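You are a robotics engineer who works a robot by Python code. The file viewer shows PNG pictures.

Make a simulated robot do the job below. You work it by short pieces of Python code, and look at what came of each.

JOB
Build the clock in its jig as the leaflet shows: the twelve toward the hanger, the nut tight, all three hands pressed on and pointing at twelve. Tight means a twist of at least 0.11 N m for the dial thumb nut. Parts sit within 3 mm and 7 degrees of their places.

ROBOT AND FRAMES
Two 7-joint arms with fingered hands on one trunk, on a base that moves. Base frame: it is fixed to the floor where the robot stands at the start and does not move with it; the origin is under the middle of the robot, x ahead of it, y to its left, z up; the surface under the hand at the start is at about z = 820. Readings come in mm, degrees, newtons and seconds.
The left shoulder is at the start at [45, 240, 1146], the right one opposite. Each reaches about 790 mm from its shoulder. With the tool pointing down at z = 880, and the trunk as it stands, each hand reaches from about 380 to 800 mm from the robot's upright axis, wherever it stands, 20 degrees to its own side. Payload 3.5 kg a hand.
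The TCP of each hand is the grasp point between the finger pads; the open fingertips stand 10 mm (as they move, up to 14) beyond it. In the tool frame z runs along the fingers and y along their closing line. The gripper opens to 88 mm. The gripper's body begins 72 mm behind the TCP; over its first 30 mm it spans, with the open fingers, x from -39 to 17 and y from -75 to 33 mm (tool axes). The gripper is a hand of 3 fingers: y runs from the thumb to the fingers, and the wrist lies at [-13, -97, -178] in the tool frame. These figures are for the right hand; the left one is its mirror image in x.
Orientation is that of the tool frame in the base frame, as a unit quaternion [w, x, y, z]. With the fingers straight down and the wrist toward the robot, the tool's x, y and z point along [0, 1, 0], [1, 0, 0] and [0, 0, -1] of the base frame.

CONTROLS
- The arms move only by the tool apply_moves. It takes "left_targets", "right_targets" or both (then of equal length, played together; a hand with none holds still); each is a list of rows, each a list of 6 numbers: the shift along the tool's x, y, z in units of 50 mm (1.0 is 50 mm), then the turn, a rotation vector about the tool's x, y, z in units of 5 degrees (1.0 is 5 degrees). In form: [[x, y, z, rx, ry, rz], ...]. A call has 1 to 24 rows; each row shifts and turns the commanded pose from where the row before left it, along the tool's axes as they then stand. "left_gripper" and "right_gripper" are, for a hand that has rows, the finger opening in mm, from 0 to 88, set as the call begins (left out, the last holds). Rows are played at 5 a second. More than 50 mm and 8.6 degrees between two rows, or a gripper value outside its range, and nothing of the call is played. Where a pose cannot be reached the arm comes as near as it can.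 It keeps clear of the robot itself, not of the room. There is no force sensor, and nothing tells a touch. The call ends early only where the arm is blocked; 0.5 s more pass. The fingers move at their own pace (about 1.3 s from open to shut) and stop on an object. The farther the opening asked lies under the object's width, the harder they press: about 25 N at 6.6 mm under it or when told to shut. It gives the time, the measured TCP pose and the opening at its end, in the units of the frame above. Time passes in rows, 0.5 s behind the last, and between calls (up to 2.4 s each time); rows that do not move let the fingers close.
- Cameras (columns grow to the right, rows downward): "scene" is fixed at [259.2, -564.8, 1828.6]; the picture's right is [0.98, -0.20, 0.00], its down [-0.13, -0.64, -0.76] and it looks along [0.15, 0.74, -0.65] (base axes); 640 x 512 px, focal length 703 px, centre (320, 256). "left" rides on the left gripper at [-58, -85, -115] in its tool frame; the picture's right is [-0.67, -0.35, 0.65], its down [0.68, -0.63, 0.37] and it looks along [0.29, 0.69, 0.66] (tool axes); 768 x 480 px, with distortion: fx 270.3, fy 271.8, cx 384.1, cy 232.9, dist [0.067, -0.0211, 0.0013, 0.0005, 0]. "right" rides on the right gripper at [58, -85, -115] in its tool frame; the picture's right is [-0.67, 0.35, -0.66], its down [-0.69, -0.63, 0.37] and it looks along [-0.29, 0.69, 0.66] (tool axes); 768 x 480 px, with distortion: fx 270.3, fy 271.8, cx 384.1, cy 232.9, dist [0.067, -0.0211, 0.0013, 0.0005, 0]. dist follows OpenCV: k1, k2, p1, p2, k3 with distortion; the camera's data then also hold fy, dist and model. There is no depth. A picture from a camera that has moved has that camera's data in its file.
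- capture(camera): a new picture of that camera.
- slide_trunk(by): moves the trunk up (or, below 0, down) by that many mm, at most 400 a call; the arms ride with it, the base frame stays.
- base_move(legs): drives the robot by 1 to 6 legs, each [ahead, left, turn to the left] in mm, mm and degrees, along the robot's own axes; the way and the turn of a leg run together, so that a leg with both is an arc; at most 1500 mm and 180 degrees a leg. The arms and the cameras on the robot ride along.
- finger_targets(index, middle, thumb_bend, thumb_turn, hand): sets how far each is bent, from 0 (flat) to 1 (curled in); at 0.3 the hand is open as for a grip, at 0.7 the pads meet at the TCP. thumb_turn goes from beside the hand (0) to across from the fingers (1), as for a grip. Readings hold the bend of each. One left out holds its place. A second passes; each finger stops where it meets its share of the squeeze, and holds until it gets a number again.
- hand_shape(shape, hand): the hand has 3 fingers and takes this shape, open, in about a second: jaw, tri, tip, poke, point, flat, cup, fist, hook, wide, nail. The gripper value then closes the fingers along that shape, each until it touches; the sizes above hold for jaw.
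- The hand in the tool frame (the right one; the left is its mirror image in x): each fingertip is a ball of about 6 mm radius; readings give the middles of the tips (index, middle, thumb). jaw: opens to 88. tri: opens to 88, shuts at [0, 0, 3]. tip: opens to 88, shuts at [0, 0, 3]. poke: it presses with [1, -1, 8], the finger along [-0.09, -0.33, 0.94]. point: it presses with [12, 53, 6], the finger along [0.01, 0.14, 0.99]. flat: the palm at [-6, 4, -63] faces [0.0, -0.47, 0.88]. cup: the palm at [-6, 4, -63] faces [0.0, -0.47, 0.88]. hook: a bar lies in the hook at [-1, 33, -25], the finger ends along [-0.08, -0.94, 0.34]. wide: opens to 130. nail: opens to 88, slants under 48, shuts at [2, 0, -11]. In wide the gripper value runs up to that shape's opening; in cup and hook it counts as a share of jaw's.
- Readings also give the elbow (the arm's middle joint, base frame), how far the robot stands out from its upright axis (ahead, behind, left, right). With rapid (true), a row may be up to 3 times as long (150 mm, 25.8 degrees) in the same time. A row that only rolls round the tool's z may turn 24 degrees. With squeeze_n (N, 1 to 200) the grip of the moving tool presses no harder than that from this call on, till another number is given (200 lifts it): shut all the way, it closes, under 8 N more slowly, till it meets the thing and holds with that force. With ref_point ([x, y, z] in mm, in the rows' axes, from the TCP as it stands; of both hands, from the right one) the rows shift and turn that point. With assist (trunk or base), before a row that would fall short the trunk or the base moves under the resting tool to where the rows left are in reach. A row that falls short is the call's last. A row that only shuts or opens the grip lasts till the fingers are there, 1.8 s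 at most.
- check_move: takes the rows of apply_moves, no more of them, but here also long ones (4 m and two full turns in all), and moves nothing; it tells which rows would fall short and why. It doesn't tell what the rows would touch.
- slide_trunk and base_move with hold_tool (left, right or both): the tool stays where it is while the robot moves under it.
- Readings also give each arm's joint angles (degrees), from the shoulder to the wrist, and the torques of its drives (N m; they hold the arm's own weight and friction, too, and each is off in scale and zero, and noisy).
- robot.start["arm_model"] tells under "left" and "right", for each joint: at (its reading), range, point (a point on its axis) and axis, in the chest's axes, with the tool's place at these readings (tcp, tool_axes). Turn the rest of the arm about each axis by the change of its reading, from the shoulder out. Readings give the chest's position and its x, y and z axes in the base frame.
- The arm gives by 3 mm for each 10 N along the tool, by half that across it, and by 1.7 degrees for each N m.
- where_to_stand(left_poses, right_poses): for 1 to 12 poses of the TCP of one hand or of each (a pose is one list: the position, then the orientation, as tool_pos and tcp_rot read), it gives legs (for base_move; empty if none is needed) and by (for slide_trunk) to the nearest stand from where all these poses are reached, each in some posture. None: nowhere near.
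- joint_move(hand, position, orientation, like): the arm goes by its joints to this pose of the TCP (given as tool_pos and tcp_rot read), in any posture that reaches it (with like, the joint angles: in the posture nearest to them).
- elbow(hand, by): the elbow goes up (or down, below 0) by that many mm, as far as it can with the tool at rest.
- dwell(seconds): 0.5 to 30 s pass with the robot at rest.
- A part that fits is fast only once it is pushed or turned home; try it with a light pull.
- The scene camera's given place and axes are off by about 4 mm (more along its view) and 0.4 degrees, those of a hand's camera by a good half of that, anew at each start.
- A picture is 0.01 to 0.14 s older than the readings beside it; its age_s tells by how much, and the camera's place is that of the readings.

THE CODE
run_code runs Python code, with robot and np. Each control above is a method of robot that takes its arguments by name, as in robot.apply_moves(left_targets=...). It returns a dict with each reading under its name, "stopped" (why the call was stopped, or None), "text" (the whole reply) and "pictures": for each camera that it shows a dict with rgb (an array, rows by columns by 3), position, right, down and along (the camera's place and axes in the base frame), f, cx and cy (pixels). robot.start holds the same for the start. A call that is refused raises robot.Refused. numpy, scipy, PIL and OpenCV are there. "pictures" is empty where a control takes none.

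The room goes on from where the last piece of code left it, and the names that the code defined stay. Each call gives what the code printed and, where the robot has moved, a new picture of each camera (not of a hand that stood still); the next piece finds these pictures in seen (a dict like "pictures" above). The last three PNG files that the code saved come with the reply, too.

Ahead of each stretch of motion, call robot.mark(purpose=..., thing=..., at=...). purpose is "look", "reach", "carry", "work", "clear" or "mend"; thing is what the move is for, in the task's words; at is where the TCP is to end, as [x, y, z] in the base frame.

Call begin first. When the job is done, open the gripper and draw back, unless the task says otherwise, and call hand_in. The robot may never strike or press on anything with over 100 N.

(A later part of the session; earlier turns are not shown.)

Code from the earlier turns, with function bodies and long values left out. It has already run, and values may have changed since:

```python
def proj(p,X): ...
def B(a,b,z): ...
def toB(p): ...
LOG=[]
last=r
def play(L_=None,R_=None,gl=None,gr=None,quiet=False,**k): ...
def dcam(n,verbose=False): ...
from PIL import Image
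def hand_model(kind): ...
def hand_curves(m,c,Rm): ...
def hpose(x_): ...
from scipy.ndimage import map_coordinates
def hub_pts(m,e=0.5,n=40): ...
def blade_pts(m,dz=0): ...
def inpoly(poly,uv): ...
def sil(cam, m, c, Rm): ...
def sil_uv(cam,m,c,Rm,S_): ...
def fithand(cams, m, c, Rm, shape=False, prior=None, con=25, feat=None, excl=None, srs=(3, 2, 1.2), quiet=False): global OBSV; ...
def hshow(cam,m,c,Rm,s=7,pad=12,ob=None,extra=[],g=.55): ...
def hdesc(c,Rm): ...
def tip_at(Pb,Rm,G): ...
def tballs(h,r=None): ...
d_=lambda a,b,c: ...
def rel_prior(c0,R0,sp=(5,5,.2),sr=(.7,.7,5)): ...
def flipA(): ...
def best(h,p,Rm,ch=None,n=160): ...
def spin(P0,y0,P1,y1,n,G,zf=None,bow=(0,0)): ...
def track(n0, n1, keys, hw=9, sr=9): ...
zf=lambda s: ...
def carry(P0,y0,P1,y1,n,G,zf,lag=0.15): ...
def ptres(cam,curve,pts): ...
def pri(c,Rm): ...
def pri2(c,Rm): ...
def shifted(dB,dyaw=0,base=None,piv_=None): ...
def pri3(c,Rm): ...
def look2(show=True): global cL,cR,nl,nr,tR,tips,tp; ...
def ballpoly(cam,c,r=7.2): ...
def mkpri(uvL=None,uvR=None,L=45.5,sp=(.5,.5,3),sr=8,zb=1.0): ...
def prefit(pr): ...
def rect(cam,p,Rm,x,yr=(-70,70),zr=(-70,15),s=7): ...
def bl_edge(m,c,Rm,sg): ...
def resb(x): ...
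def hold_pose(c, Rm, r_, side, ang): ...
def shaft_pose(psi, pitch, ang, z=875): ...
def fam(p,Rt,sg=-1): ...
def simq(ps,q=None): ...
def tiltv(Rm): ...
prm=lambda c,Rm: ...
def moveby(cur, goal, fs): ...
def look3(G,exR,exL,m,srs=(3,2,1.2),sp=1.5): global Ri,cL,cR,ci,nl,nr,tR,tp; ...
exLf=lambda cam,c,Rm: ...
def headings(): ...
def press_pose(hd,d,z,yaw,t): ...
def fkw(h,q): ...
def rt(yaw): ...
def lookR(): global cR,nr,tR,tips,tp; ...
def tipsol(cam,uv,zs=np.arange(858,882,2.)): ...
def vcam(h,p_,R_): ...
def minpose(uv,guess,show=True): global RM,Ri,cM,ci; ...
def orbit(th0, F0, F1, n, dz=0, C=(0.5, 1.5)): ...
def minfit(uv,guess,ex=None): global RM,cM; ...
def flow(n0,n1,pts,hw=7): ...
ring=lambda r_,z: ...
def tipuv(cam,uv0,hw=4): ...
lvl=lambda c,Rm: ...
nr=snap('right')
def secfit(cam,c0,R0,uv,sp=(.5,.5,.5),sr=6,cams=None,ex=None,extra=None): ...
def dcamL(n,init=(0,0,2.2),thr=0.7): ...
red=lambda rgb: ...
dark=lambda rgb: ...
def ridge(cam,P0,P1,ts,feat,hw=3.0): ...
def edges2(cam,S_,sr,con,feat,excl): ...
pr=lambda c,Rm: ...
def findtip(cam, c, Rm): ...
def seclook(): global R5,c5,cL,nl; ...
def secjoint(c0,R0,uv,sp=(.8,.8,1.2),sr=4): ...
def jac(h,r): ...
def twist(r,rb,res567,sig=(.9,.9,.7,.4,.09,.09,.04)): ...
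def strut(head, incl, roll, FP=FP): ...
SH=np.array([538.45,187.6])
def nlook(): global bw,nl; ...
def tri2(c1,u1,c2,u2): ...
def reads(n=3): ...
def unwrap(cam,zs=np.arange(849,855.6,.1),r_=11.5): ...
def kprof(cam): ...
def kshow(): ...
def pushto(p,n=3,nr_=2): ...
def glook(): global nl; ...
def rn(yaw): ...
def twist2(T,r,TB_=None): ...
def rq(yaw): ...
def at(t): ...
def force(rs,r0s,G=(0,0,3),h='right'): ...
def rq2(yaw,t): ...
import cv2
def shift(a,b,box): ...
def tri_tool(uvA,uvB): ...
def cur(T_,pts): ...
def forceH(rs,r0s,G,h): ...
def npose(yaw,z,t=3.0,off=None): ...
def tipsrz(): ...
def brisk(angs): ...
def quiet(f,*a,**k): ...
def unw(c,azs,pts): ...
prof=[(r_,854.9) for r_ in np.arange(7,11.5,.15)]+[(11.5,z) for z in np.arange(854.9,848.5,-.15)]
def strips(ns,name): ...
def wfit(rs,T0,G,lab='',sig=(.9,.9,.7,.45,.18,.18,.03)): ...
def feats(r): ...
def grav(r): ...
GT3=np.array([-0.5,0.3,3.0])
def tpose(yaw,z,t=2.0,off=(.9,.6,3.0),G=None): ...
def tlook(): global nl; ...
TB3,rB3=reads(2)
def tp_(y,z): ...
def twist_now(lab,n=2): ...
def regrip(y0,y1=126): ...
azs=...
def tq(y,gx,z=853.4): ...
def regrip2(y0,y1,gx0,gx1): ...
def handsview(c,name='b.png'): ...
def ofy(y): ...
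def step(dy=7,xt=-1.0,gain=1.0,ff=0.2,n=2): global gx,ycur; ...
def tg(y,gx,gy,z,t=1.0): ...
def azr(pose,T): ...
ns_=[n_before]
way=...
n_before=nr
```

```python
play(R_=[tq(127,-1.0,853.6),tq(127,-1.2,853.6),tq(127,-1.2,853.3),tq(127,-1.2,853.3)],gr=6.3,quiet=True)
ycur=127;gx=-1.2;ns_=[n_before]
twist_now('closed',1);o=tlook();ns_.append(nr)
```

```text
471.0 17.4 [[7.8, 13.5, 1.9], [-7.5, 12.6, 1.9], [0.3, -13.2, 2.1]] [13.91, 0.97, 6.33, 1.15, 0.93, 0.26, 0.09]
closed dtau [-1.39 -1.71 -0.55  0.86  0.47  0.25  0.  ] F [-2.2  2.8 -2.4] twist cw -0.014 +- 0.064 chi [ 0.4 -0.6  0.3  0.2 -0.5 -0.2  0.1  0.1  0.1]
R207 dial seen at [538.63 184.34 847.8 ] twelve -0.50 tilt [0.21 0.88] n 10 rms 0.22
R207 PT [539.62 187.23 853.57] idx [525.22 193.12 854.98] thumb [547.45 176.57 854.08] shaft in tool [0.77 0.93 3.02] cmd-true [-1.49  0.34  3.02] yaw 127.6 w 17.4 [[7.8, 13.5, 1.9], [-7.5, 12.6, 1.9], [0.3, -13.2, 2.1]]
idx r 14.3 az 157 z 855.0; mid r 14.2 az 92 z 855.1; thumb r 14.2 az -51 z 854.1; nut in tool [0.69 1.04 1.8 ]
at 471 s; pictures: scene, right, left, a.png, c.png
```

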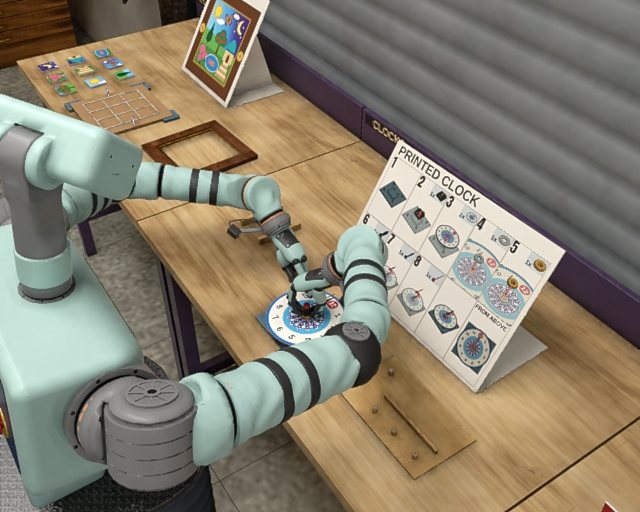

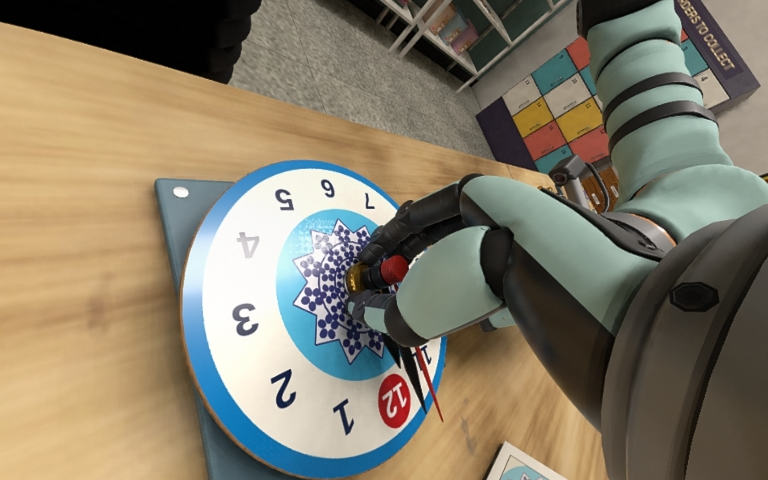

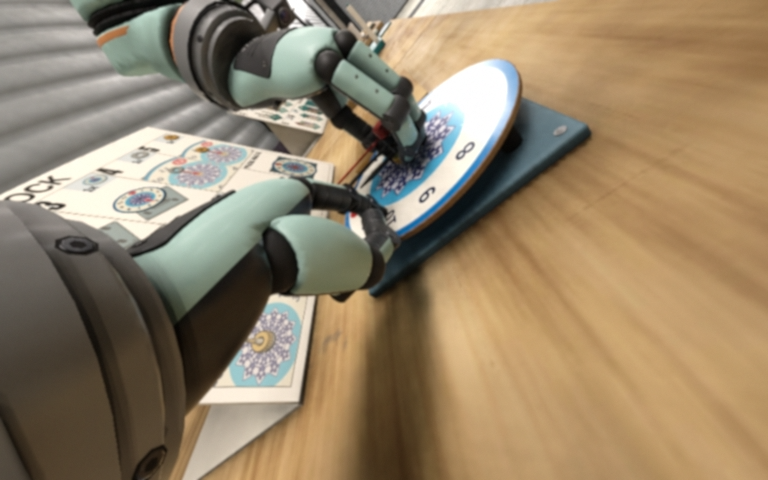

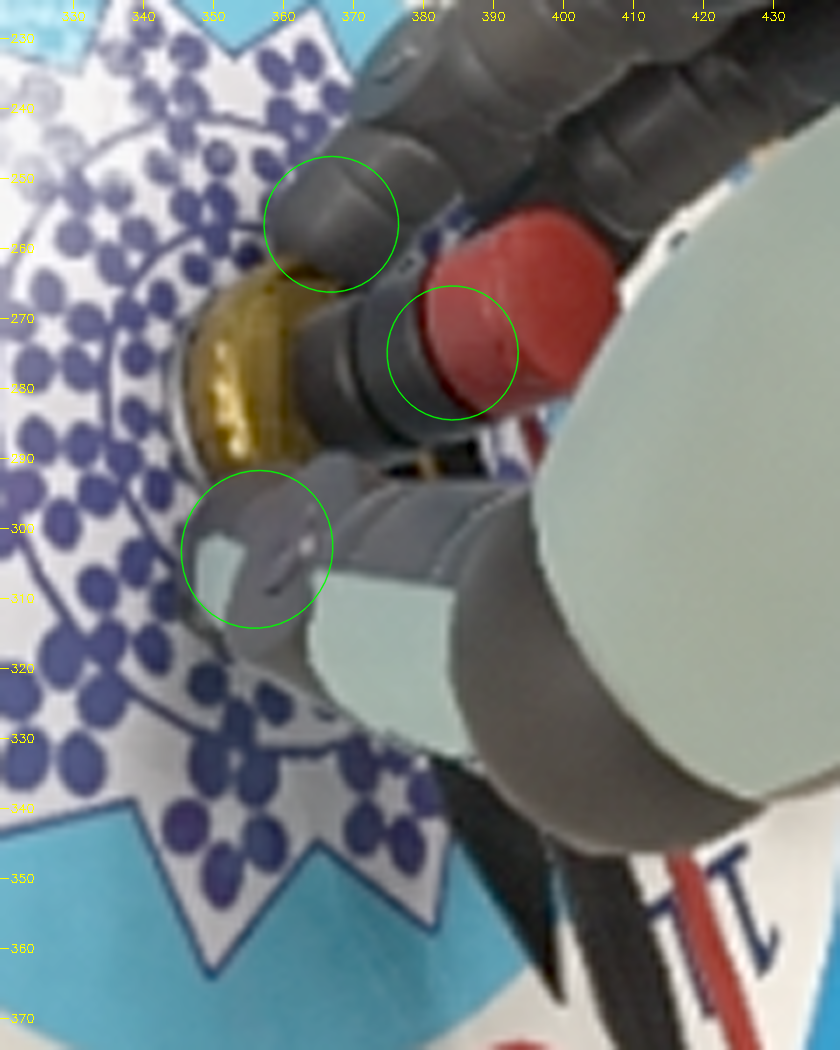

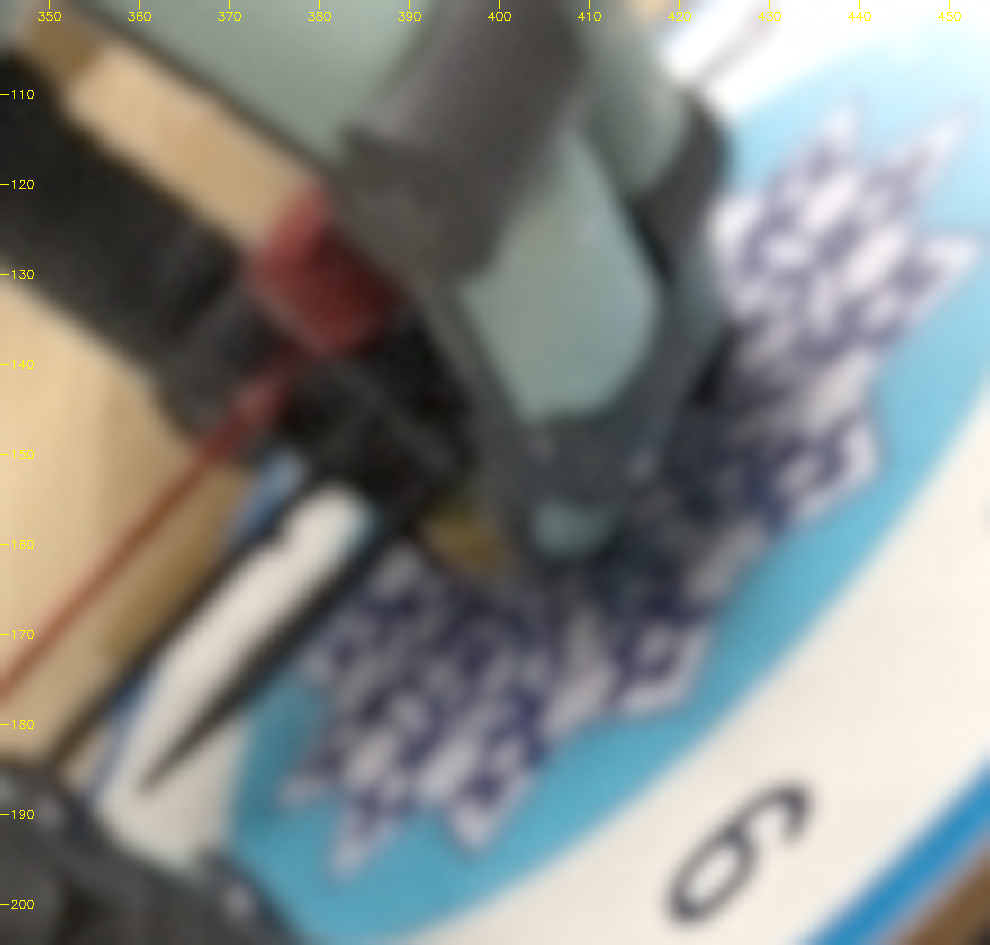

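```python
robot.mark(purpose="work",thing="dial thumb nut",at=[float(v) for v in tq(105,-.8,853.3)[0]])
play(R_=[tg(120,-1.1,.5,853.3),tg(112.5,-1.0,.6,853.3),tg(105,-1.0,.6,853.3)],quiet=True)
ycur=105;gx=-1.0
twist_now('105',1);o=tlook();ns_.append(nr);strips(ns_,'b.png')
```

```text
472.1 15.9 [[7.1, 14.2, 3.0], [-7.7, 11.7, 2.5], [-4.5, -12.3, 1.4]] [13.16, 1.24, 7.3, 1.74, 1.05, -0.03, 0.23]
105 dtau [-1.66 -1.8  -0.26  1.68  0.73 -0.1   0.14] F [-4.5  1.  -0.6] twist cw 0.003 +- 0.062 chi [ 0.7 -0.4 -0.3  0.  -0.3 -0.1  0.1  0.1  0.1]
R208 dial seen at [539.09 185.65 847.84] twelve -0.37 tilt [0.38 0.78] n 15 rms 0.22
R208 PT [539.62 187.31 853.34] idx [528.88 199.   853.7 ] thumb [547.34 176.69 854.62] shaft in tool [1.08 0.51 3.01] cmd-true [-0.52  0.12  3.25] yaw 106.0 w 15.9 [[7.1, 14.2, 3.0], [-7.7, 11.7, 2.5], [-4.5, -12.3, 1.4]]
idx r 14.9 az 130 z 853.7; mid r 14.1 az 68 z 854.3; thumb r 14.1 az -51 z 854.6; nut in tool [1.04 0.64 1.55]
at 472 s; pictures: scene, right, left, a.png, c.png, b.png
```

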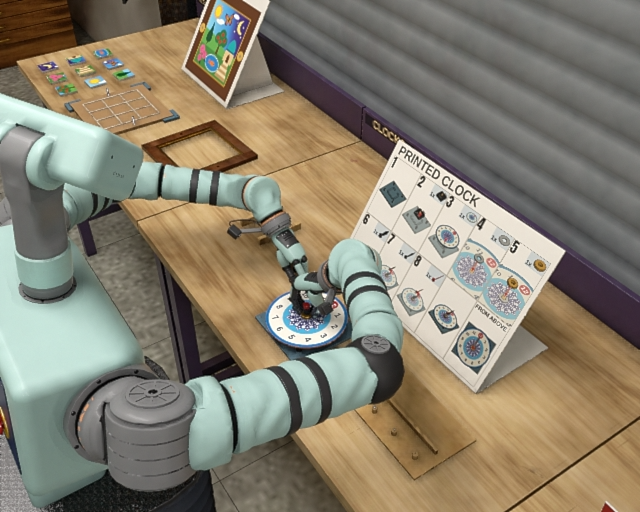

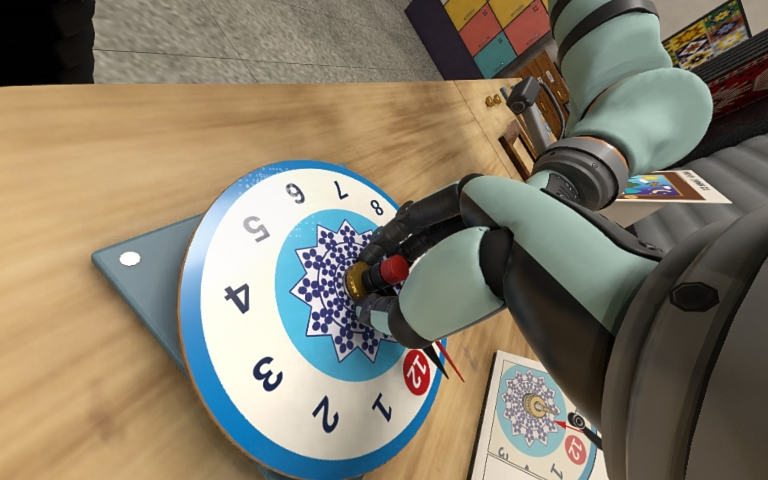

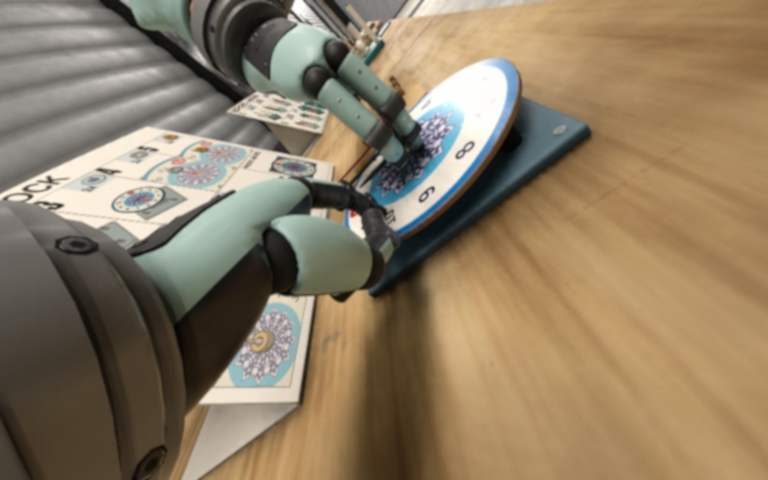

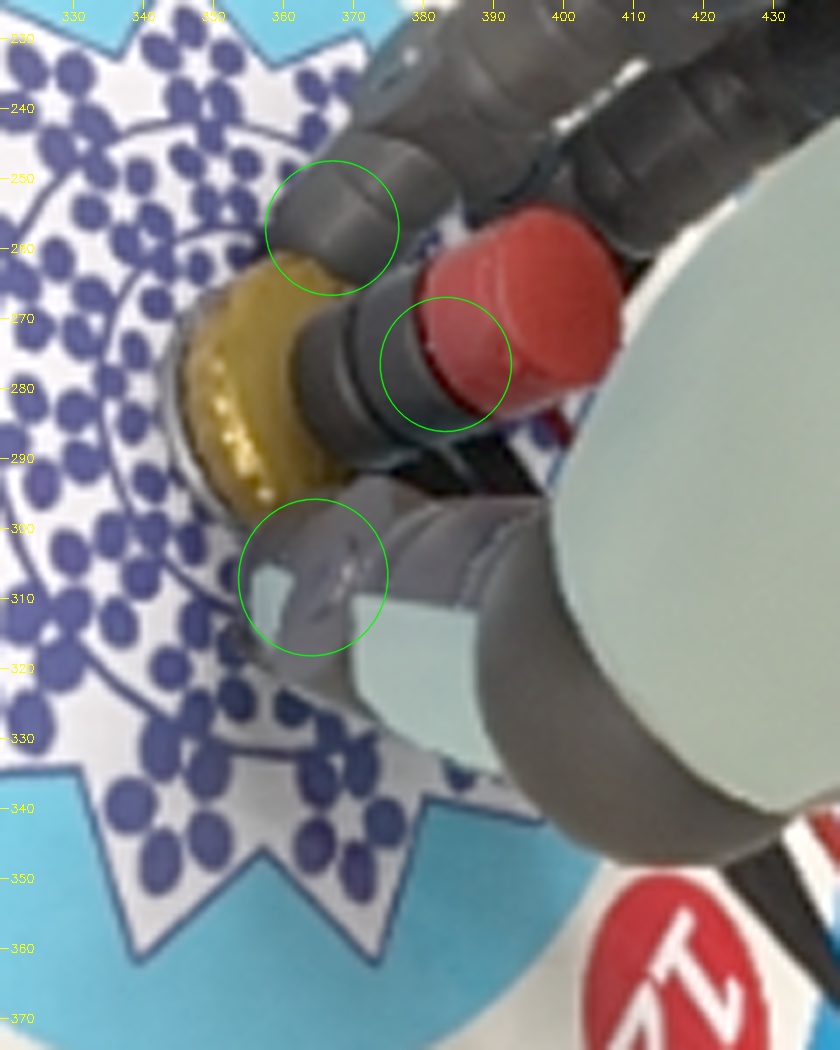

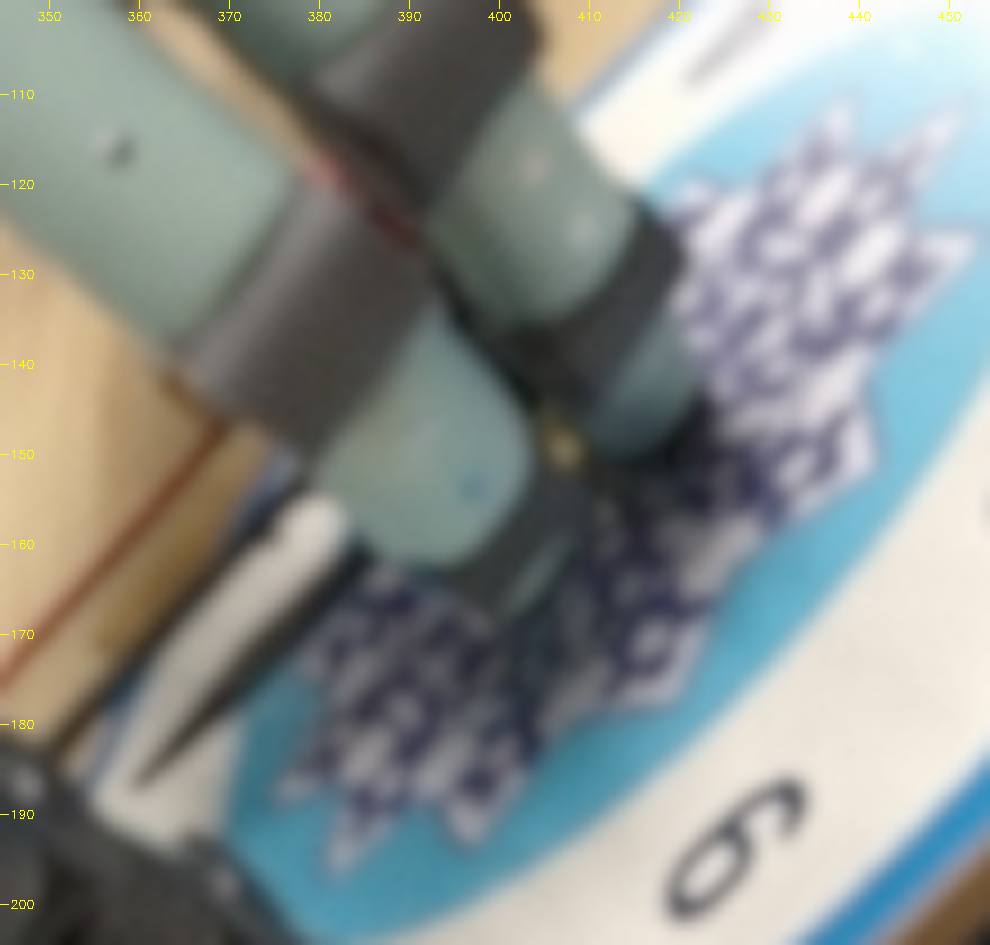

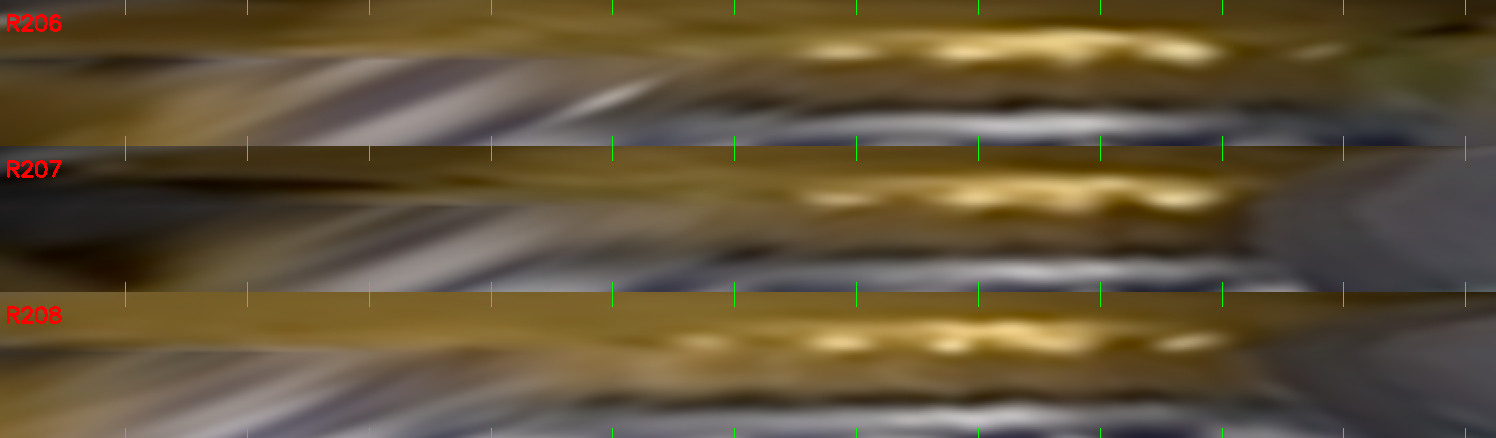

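```python
for x in LOG:
    if x['t']>420 and 'right_joint torques' in x:
        print(x['t'],'thumb',x['right_fingertips'][2],'yaw?',x['right_joint angles'][6],end=' ')
        wfit([x],TB3.mean(0)+grav(x)-grav(rB3),GT3,'')
```

```text
]
422.4 thumb [-0.2, -13.5, 2.2] yaw? -32.7  dtau [-0.87  1.13 -0.82 -1.35 -0.62 -0.08 -0.07] F [ 2.9 -0.3 -3.1] twist cw 0.067 +- 0.062 chi [ 0.1  0.  -0.1  0.1 -0.1  0.   0.   0.   0. ]
423.4 thumb [-1.1, -14.4, 1.3] yaw? -18.1  dtau [-0.33  0.96 -0.68 -0.99 -0.27  0.09  0.02] F [ 2.1  0.4 -1.9] twist cw 0.130 +- 0.062 chi [-0.1 -0.3  0.4  0.1 -0.3 -0.2  0.1  0.   0.1]
423.9 thumb [-0.6, -13.7, 2.7] yaw? -18.0  dtau [-0.7   0.71 -0.95 -0.76 -0.28 -0.12 -0.02] F [ 1.4 -0.2 -2.4] twist cw 0.063 +- 0.063 chi [-0.1 -0.2  0.2  0.  -0.1 -0.1  0.   0.   0. ]
427.4 thumb [0.5, -19.2, 3.3] yaw? -55.4  dtau [-0.35 -0.4  -0.58 -0.31 -0.08  0.04 -0.05] F [ 0.4  0.7 -1.6] twist cw -0.015 +- 0.064 chi [-0.2  0.2  0.3  0.5 -0.3  0.1  0.   0.   0.1]
428.7 thumb [0.2, -13.3, 2.5] yaw? -55.6  dtau [-1.38 -1.4  -0.46  0.06  0.07  0.09 -0.02] F [-0.7  1.8 -2.9] twist cw 0.003 +- 0.064 chi [ 0.3  0.2 -0.2  0.5 -0.3  0.1  0.   0.   0.1]
430.2 thumb [-4.3, -12.6, 2.3] yaw? -35.9  dtau [-0.08 -0.38  0.27 -0.44 -0.05  0.19  0.01] F [ 1.   1.1 -0.7] twist cw 0.063 +- 0.062 chi [ 0.1  0.3 -0.3  0.4 -0.2  0.2  0.  -0.   0. ]
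430.7 thumb [-2.1, -13.1, 1.9] yaw? -35.8  dtau [-1.29 -0.68 -1.21  0.84  0.29 -0.29  0.18] F [-3.2 -0.8 -1.5] twist cw 0.119 +- 0.062 chi [-0.1 -0.1  0.2 -0.2  0.1 -0.1 -0.   0.  -0. ]
431.9 thumb [-3.3, -12.5, 2.6] yaw? -19.2  dtau [-2.34 -1.96 -0.71  1.75  0.85 -0.29  0.22] F [-5.5 -0.1 -1.1] twist cw 0.077 +- 0.063 chi [ 0.8 -0.1 -0.5  0.5 -0.6  0.   0.1  0.   0.1]
432.4 thumb [-2.2, -13.0, 2.1] yaw? -19.2  dtau [-1.73 -2.27 -1.13  1.51  0.78 -0.36  0.21] F [-5.2 -0.2 -1.5] twist cw 0.079 +- 0.063 chi [ 0.   0.4 -0.1  0.7 -0.6  0.2  0.  -0.   0.1]
434.1 thumb [-0.1, -19.0, 2.0] yaw? -56.9  dtau [ 0.29  0.11 -0.47 -0.02 -0.08 -0.02 -0.01] F [ 0.2 -0.1 -0.3] twist cw -0.000 +- 0.064 chi [-0.5 -0.   0.5 -0.1  0.1 -0.1 -0.  -0.  -0. ]
436.1 thumb [0.6, -13.7, 2.2] yaw? -57.0  dtau [ 0.05  0.44 -0.15 -0.83 -0.4   0.15 -0.09] F [ 2.6  0.7 -1.5] twist cw 0.016 +- 0.064 chi [-0.1  0.2  0.   0.3 -0.1  0.1  0.  -0.   0. ]
437.4 thumb [-2.1, -13.2, 0.5] yaw? -45.8  dtau [-0.06 -0.72 -0.06 -0.13 -0.02  0.23  0.02] F [ 0.5  1.6 -1.2] twist cw 0.071 +- 0.063 chi [-0.2  0.2  0.   0.1  0.   0.1 -0.  -0.  -0. ]
437.9 thumb [0.8, -13.2, 1.4] yaw? -45.9  dtau [-1.99 -1.39 -1.42  2.12  0.66 -0.67  0.26] F [-7.1 -2.  -0.7] twist cw 0.044 +- 0.063 chi [-0.  -0.4  0.1 -0.7  0.4 -0.2 -0.   0.  -0.1]
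438.7 thumb [0.8, -13.2, 1.4] yaw? -41.1  dtau [-2.48 -1.61 -1.68  2.02  0.88 -0.83  0.18] F [-7.6 -2.3 -0.8] twist cw -0.073 +- 0.062 chi [ 0.4 -0.4  0.1  0.3 -0.5 -0.1  0.1  0.1  0.1]
439.5 thumb [-0.8, -12.9, 1.0] yaw? -36.4  dtau [-2.37 -2.3  -1.36  2.09  1.   -0.59  0.18] F [-7.3 -0.8 -1. ] twist cw -0.054 +- 0.062 chi [ 0.4 -0.2 -0.   0.6 -0.7 -0.1  0.1  0.1  0.1]
442.1 thumb [0.5, -19.5, 2.3] yaw? -59.3  dtau [-0.66  0.11 -0.56 -0.44 -0.08 -0.02 -0.01] F [ 0.3  0.1 -1.4] twist cw 0.022 +- 0.065 chi [ 0.1 -0.1  0.3  0.6 -0.5  0.   0.1  0.1  0.1]
444.4 thumb [1.9, -3.8, 0.9] yaw? -57.5  dtau [-3.08  0.47 -2.99 -1.9  -1.48  0.39 -0.21] F [  5.7   3.4 -11.7] twist cw 0.122 +- 0.064 chi [-0.3 -0.3  0.7 -0.1 -0.2 -0.2  0.   0.   0. ]
444.9 thumb [1.9, -3.8, 0.9] yaw? -57.5  dtau [-3.27  0.47 -2.43 -1.77 -1.54  0.33 -0.15] F [  5.4   2.9 -11.3] twist cw 0.173 +- 0.064 chi [-0.1 -0.1 -0.  -0.4  0.2 -0.1 -0.  -0.  -0.1]
446.8 thumb [3.1, -15.0, 1.2] yaw? -56.8  dtau [-3.48  8.26 -3.88 -5.62 -3.91 -0.82 -0.62] F [ 15.3  -5.3 -12.7] twist cw -0.149 +- 0.064 chi [ 0.5 -1.   0.1 -0.5 -0.2 -0.3  0.1  0.1  0.1]
448.3 thumb [-0.1, -21.1, 2.3] yaw? -56.3  dtau [-0.64  0.19 -0.31 -0.25 -0.03 -0.05 -0.  ] F [ 0.  -0.1 -0.9] twist cw 0.004 +- 0.064 chi [ 0.3 -0.2  0.   0.4 -0.4 -0.   0.1  0.1  0.1]
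449.5 thumb [-0.5, -19.9, 3.0] yaw? -56.0  dtau [-0.01  0.18 -0.42 -0.09 -0.07 -0.13  0.04] F [-0.3 -0.8 -0.2] twist cw 0.023 +- 0.064 chi [-0.3  0.1  0.3  0.   0.  -0.  -0.  -0.  -0. ]
451.4 thumb [0.5, -14.7, 2.1] yaw? -56.2  dtau [-1.59 -0.67 -0.8   0.1  -0.32 -0.07 -0.11] F [ 0.1  1.2 -3.9] twist cw -0.089 +- 0.064 chi [ 0.1 -0.1 -0.3 -0.3  0.2 -0.  -0.  -0.  -0. ]
452.3 thumb [-1.3, -14.1, 2.5] yaw? -51.1  dtau [-0.6  -0.01 -0.61  0.47 -0.08 -0.17  0.02] F [-1.1 -0.5 -1.1] twist cw -0.006 +- 0.063 chi [-0.1 -0.3  0.1 -0.7  0.4 -0.1 -0.  -0.  -0.1]
453.2 thumb [-1.8, -14.9, 1.7] yaw? -45.2  dtau [-0.79  1.59 -0.37 -0.93 -0.38 -0.06 -0.11] F [ 2.1 -0.7 -1.3] twist cw -0.034 +- 0.063 chi [ 0.6 -0.6  0.   0.2 -0.5 -0.2  0.1  0.1  0.1]
454.0 thumb [-0.8, -14.2, 1.8] yaw? -39.3  dtau [-1.47  0.18 -1.05 -0.6  -0.33 -0.05  0.07] F [ 0.7  0.2 -3.6] twist cw 0.159 +- 0.062 chi [ 0.1  0.  -0.1 -0.   0.   0.  -0.   0.   0. ]
454.7 thumb [-0.8, -14.2, 1.8] yaw? -31.6  dtau [-0.27  0.8  -0.72 -0.16 -0.16 -0.03  0.07] F [ 0.2 -0.6 -0.9] twist cw 0.120 +- 0.062 chi [-0.2 -0.4  0.4 -0.4  0.2 -0.2 -0.   0.  -0. ]
455.5 thumb [-2.4, -13.4, 2.6] yaw? -21.4  dtau [-0.15  1.23 -0.42 -0.51 -0.22  0.05  0.08] F [ 1.1 -0.6 -0.6] twist cw 0.155 +- 0.062 chi [-0.  -0.5  0.3 -0.4  0.2 -0.3  0.   0.1 -0. ]
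456.0 thumb [-1.5, -14.3, 2.7] yaw? -21.5  dtau [-0.49  0.78 -0.15 -0.29 -0.06  0.07  0.07] F [ 0.5 -0.1 -0.5] twist cw 0.112 +- 0.062 chi [ 0.4 -0.5  0.  -0.2 -0.1 -0.2  0.   0.1  0. ]
456.8 thumb [10.9, 3.0, -2.7] yaw? -9.5  dtau [-0.07  6.57 -1.58 -3.95 -1.37 -1.07 -0.31] F [ 6.9 -8.2 -0.4] twist cw 0.012 +- 0.063 chi [ 0.2 -0.4  0.2 -0.1 -0.1 -0.2  0.   0.1  0. ]
457.3 thumb [9.4, 1.9, -2.8] yaw? -9.4  dtau [-0.24  6.63 -2.14 -4.37 -1.51 -1.22 -0.39] F [ 7.8 -8.3 -1.7] twist cw -0.045 +- 0.063 chi [-0.1 -0.2  0.3  0.1 -0.3 -0.2  0.   0.   0. ]
459.0 thumb [-1.0, -11.4, 2.7] yaw? -17.2  dtau [-0.52 -0.65  0.44 -0.34  0.09  0.02 -0.03] F [ 0.3  0.8 -0.5] twist cw -0.029 +- 0.063 chi [ 0.5  0.4 -0.6  0.8 -0.6  0.3  0.1 -0.   0.1]
461.1 thumb [-0.3, -20.5, 3.0] yaw? -56.2  dtau [ 0.21  0.67 -0.36  0.16 -0.14  0.05  0.01] F [ 0.4 -0.2 -0.2] twist cw 0.034 +- 0.064 chi [-0.3 -0.5  0.4 -0.8  0.3 -0.2 -0.  -0.  -0.1]
462.8 thumb [-0.8, -13.7, 2.0] yaw? -56.3  dtau [-0.52 -0.05 -0.37  0.02 -0.1  -0.05  0.01] F [-0.2 -0.  -1.1] twist cw 0.021 +- 0.064 chi [-0.  -0.  -0.  -0.1  0.1 -0.  -0.  -0.  -0. ]
463.3 thumb [-0.8, -13.7, 2.0] yaw? -56.3  dtau [-0.58  0.37 -0.87 -0.32 -0.14 -0.15 -0.01] F [ 0.  -0.6 -1.4] twist cw -0.000 +- 0.064 chi [-0.1 -0.2  0.5  0.3 -0.3 -0.1  0.   0.   0.1]
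464.1 thumb [-2.3, -14.6, 1.7] yaw? -50.8  dtau [-1.08 -0.6  -0.61  0.08  0.07  0.13  0.07] F [-0.7  1.2 -2.2] twist cw 0.102 +- 0.063 chi [ 0.2 -0.2  0.1  0.1 -0.2 -0.1  0.   0.   0.1]
464.9 thumb [-3.8, -13.7, 2.1] yaw? -46.0  dtau [-1.34 -1.01 -1.31  0.67  0.29 -0.28  0.12] F [-3.1 -0.3 -2. ] twist cw 0.050 +- 0.063 chi [-0.2 -0.1  0.4  0.2 -0.3 -0.   0.   0.   0. ]
465.4 thumb [-2.1, -13.8, 2.2] yaw? -46.0  dtau [-1.8  -1.58 -1.18  0.9   0.45 -0.41  0.19] F [-4.4 -0.7 -1.8] twist cw 0.080 +- 0.062 chi [ 0.   0.3 -0.   0.4 -0.2  0.1  0.  -0.   0.1]
466.3 thumb [1.5, -13.9, 2.0] yaw? -41.4  dtau [-1.85  0.25 -1.31  0.72  0.06 -0.31  0.1 ] F [-2.3 -1.  -2.2] twist cw 0.048 +- 0.062 chi [ 0.3 -0.8  0.1 -0.6  0.1 -0.4  0.   0.1 -0. ]
466.8 thumb [10.0, 3.2, -5.1] yaw? -41.4  dtau [-0.61  5.58 -0.84 -3.32 -1.26 -0.92 -0.15] F [ 5.1 -8.   0.2] twist cw 0.012 +- 0.062 chi [ 0.7 -0.1 -0.2  0.8 -0.7  0.   0.1  0.1  0.2]
468.1 thumb [-1.1, -15.9, 1.8] yaw? -38.4  dtau [ 0.08 -0.12  0.05 -0.11  0.04 -0.02 -0.03] F [0.1 0.  0.1] twist cw -0.031 +- 0.062 chi [ 0.   0.1  0.   0.3 -0.2  0.1  0.  -0.   0. ]
469.8 thumb [-0.7, -20.5, 2.2] yaw? -56.0  dtau [-1.96 -0.8  -1.89 -0.26 -0.3  -0.08 -0.05] F [-0.3  1.1 -5.4] twist cw -0.001 +- 0.064 chi [-0.2 -0.1  0.6  0.3 -0.4 -0.   0.   0.   0.1]
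471.0 thumb [0.3, -13.2, 2.1] yaw? -55.9  dtau [-1.39 -1.71 -0.55  0.86  0.47  0.25  0.  ] F [-2.2  2.8 -2.4] twist cw -0.014 +- 0.064 chi [ 0.4 -0.6  0.3  0.2 -0.5 -0.2  0.1  0.1  0.1]
472.1 thumb [-4.5, -12.3, 1.4] yaw? -37.8  dtau [-1.66 -1.8  -0.26  1.68  0.73 -0.1   0.14] F [-4.5  1.  -0.6] twist cw 0.003 +- 0.062 chi [ 0.7 -0.4 -0.3  0.  -0.3 -0.1  0.1  0.1  0.1]
at 472 s; pictures: none, as the robot has not moved
```

```python
print(azs[0],azs[-1],prof[:3],prof[-3:],len(prof))
def topv(n,z=854.9,R=15,s=24):
    c=quiet(dcam,n);g=np.arange(-R,R,1/s);E1,E2=np.meshgrid(g,-g)
    P=np.array([B(SH[0]+a,SH[1]+b,z) for a,b in zip(E1[::s//2,::s//2].ravel(),E2[::s//2,::s//2].ravel())])
    return c,P
print([k for k in ('proj','project','pix','px') if k in globals()])
```

```text
-215.0 -45.25 [(np.float64(7.0), 854.9), (np.float64(7.15), 854.9), (np.float64(7.300000000000001), 854.9)] [(11.5, np.float64(848.9000000000009)), (11.5, np.float64(848.7500000000009)), (11.5, np.float64(848.6000000000009))] 73
['proj']
at 472 s; pictures: none, as the robot has not moved
```

```python
def topv(n,z=854.9,R=15,s=16):
    c=quiet(dcam,n);g=np.arange(-R,R,1/s);E1,E2=np.meshgrid(g,-g)
    o=B(SH[0],SH[1],z);P=o+E1.reshape(-1,1)*d_(1,0,0)+E2.reshape(-1,1)*d_(0,1,0);uv=proj(c,P);rgb=c['rgb'].astype(float)
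    U=np.stack([map_coordinates(rgb[...,k],[uv[:,1],uv[:,0]],order=3) for k in range(3)],1).reshape(len(g),len(g),3)
    U=np.clip((U-20)*1.8,0,255).astype(np.uint8).copy();cv2.putText(U,n,(5,25),0,.7,(255,0,0),2);return U
Image.fromarray(np.vstack([np.hstack([topv(n) for n in row]) for row in (('R200','R201','R202'),('R206','R207','R208'))])).save('a.png')
```

```text
at 472 s; pictures: a.png
```

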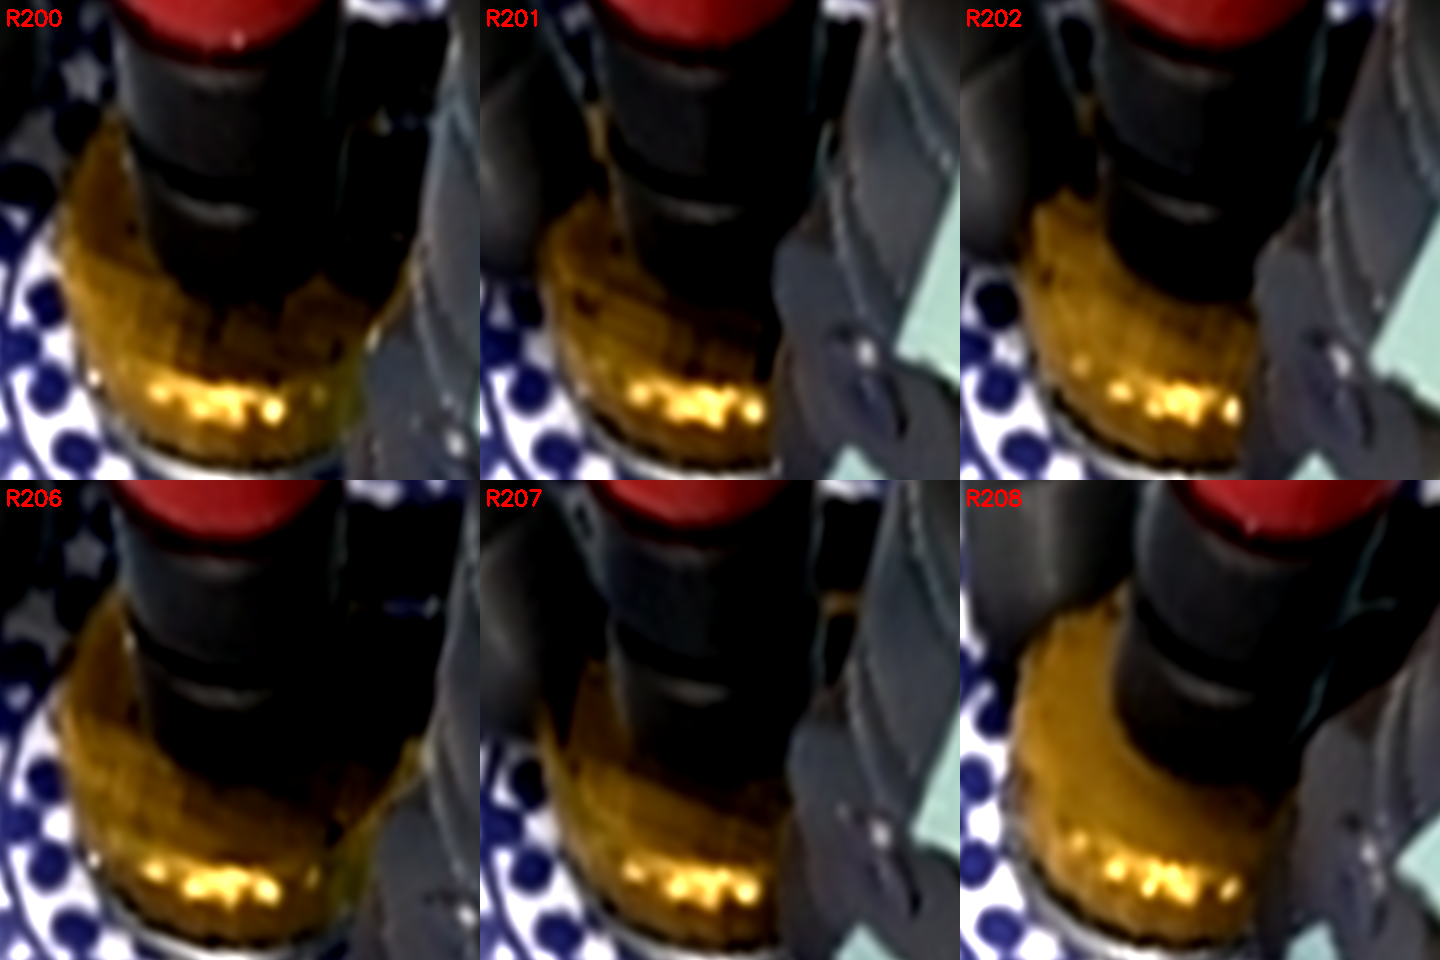

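```python
play(R_=[tg(102.5,-1.3,.8,853.3),tg(100,-1.6,.9,853.3)],quiet=True)
ycur=100;gx=-1.6
twist_now('100',1);o=tlook();ns_.append(nr);strips(ns_[1:],'b.png')
```

```text
473.1 15.4 [[9.8, 13.3, 3.5], [-7.7, 11.7, 2.5], [-3.7, -11.5, 0.7]] [12.86, 0.85, 6.41, 2.47, 1.24, -0.16, 0.38]
100 dtau [-1.83 -2.3  -1.24  2.52  0.96 -0.24  0.3 ] F [-6.9  0.5 -1. ] twist cw 0.103 +- 0.062 chi [ 0.1 -0.5  0.3 -0.3 -0.1 -0.3  0.   0.1  0. ]
R209 dial seen at [538.16 185.51 847.91] twelve -0.46 tilt [0.11 0.8 ] n 15 rms 0.24
R209 PT [539.98 187.19 853.53] idx [527.81 198.38 853.36] thumb [545.81 176.55 855.5 ] shaft in tool [1.44 0.6  3.01] cmd-true [-1.31 -0.11  3.06] yaw 101.0 w 15.4 [[9.8, 13.3, 3.5], [-7.7, 11.7, 2.5], [-3.7, -11.5, 0.7]]
idx r 15.1 az 135 z 853.4; mid r 14.3 az 61 z 854.4; thumb r 13.3 az -56 z 855.5; nut in tool [1.41 0.73 1.74]
at 473 s; pictures: scene, right, left, a.png, c.png, b.png
```

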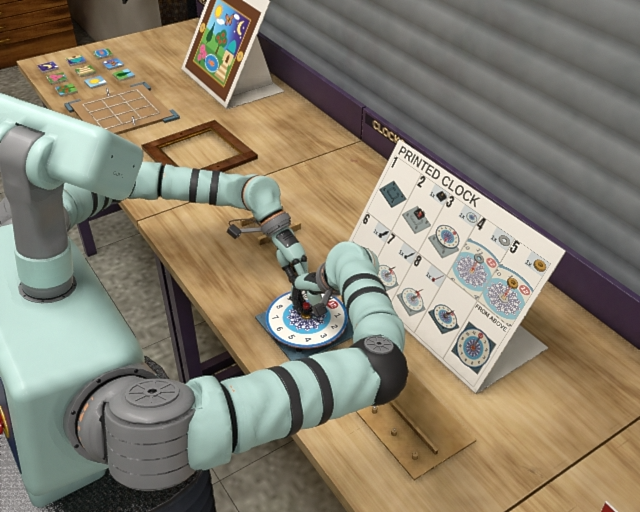

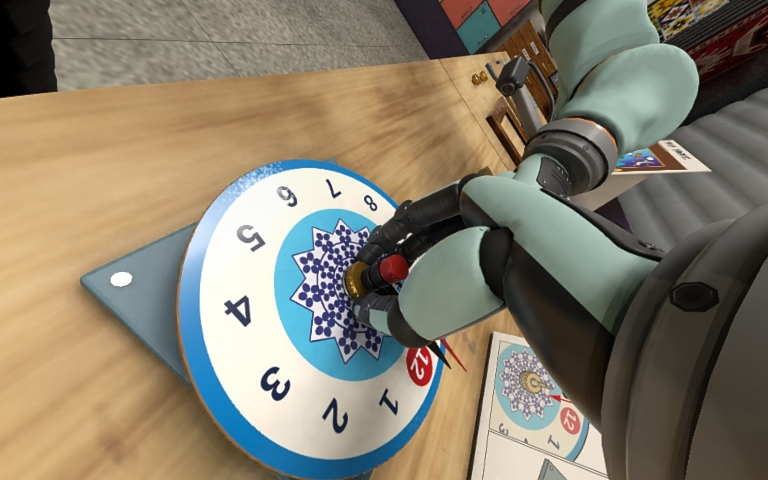

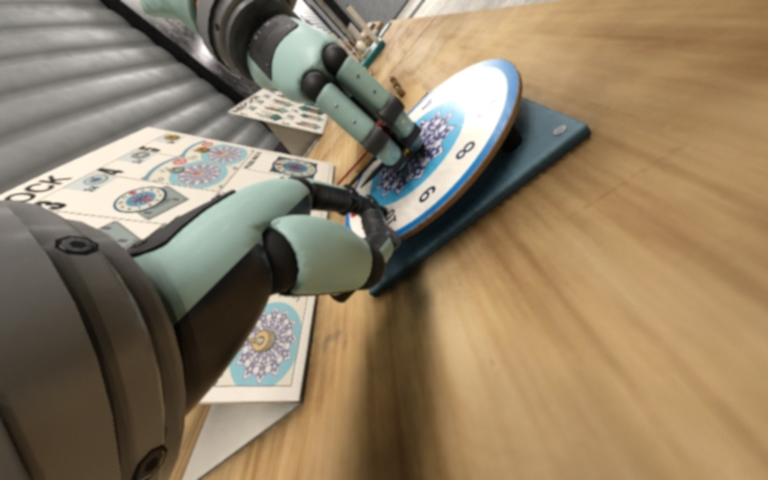

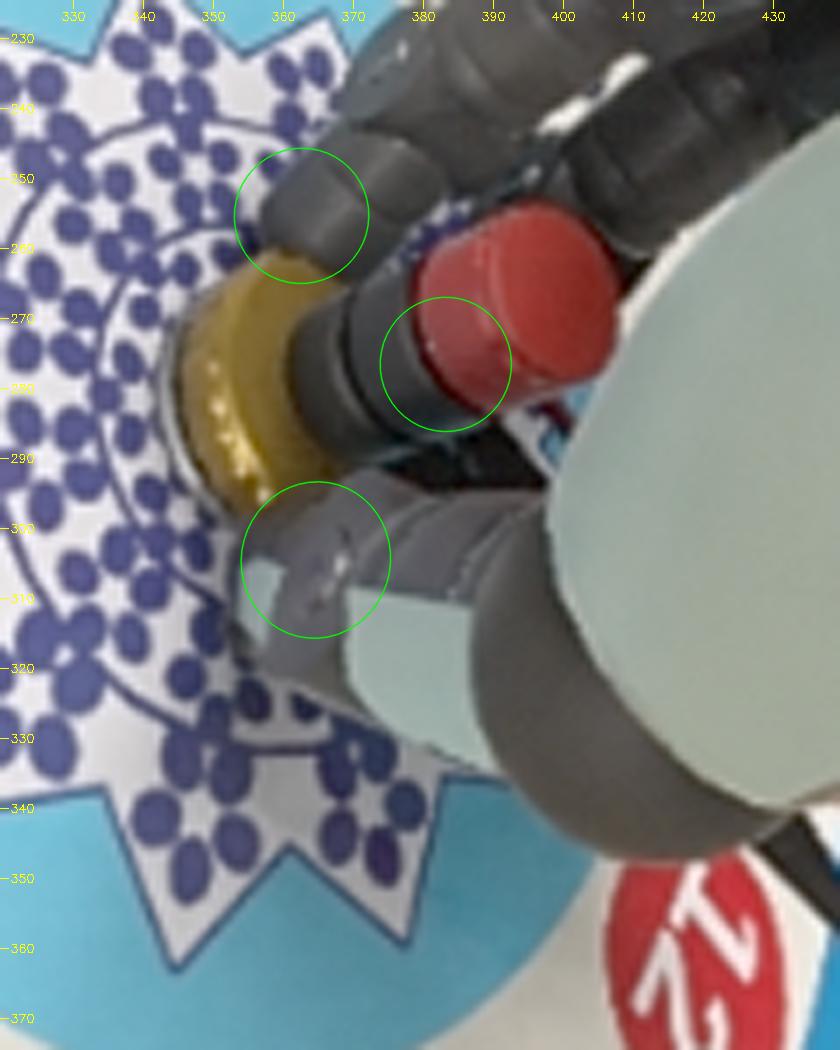

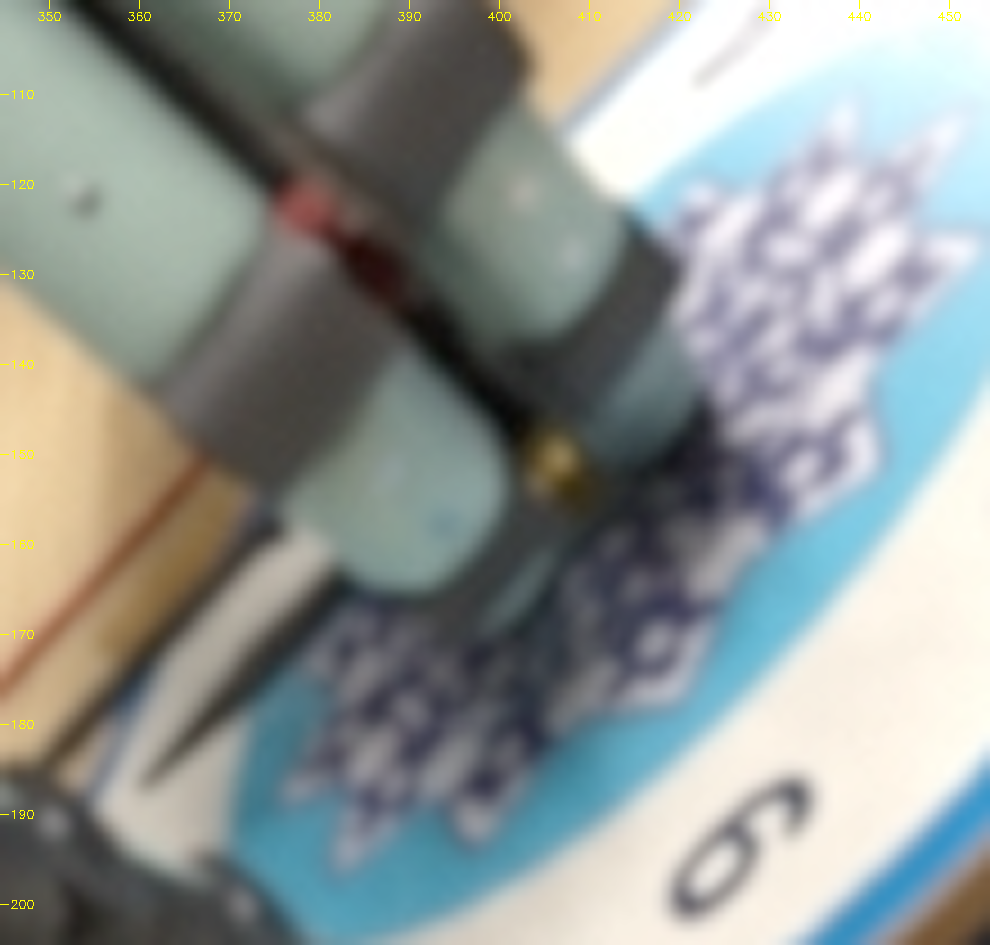

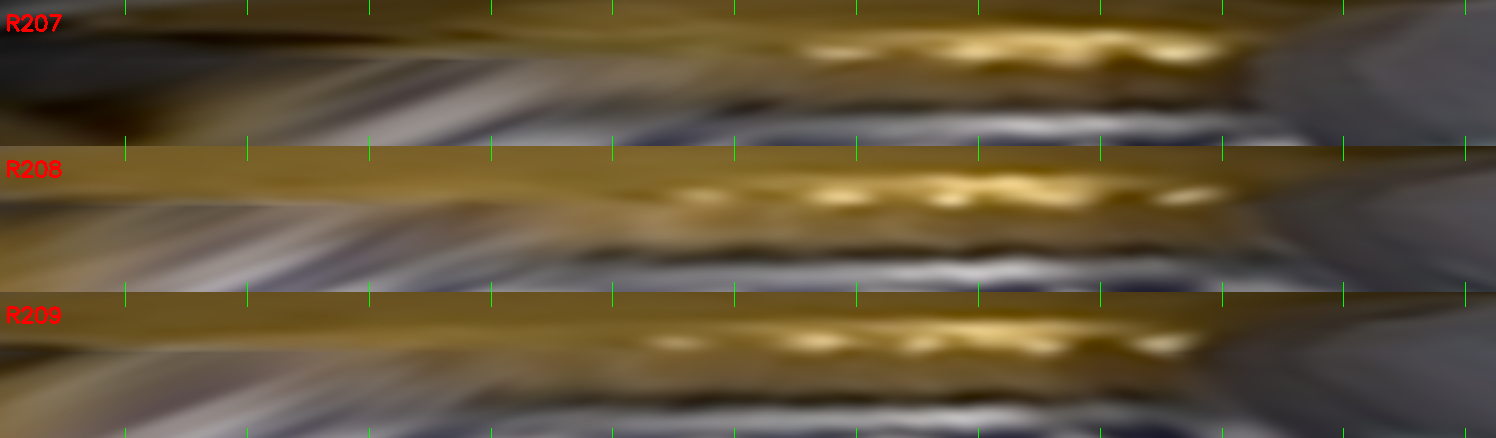

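```python
play(R_=[tg(100,-1.6,.9,853.3),tg(95.5,-1.7,.9,853.3),tg(91,-1.8,.9,853.3)],gr=0,squeeze_n=200,quiet=True)
ycur=91;gx=-1.8
twist_now('91',2);o=tlook();ns_.append(nr);strips(ns_[2:],'b.png')
```

```text
474.2 14.3 [[6.5, 12.8, 2.5], [-7.4, 9.7, 0.7], [-2.7, -10.4, 1.4]] [12.49, -1.19, 6.74, 3.65, 1.72, -0.09, 0.47]
474.7 12.4 [[6.0, 12.5, 2.5], [-8.5, 9.2, 1.5], [-0.9, -9.5, 0.3]] [12.06, -2.08, 7.0, 3.97, 1.86, -0.06, 0.43]
91 dtau [-2.04 -4.58 -0.97  4.05  1.52 -0.18  0.38] F [-10.1   1.8  -0.6] twist cw 0.072 +- 0.063 chi [-0.  -0.1  0.2  0.1 -0.2 -0.1  0.   0.   0. ]
91 dtau [-2.46 -5.47 -0.71  4.37  1.66 -0.15  0.34] F [-10.7   2.9  -1.1] twist cw -0.011 +- 0.063 chi [ 0.3  0.1 -0.2  0.4 -0.4  0.1  0.1  0.   0.1]
R210 dial seen at [537.9  186.21 848.18] twelve 0.33 tilt [0.45 0.89] n 13 rms 0.15
R210 PT [542.08 185.88 853.56] idx [535.79 198.21 854.45] thumb [543.18 176.31 855.93] shaft in tool [3.59 1.71 3.04] cmd-true [-3.54  1.44  3.03] yaw 91.3 w 12.4 [[6.0, 12.5, 2.5], [-8.5, 9.2, 1.5], [-0.9, -9.5, 0.3]]
idx r 10.9 az 104 z 854.5; mid r 14.1 az 33 z 855.4; thumb r 12.2 az -67 z 855.9; nut in tool [3.58 1.85 1.8 ]
at 476 s; pictures: scene, right, a.png, c.png, b.png
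```

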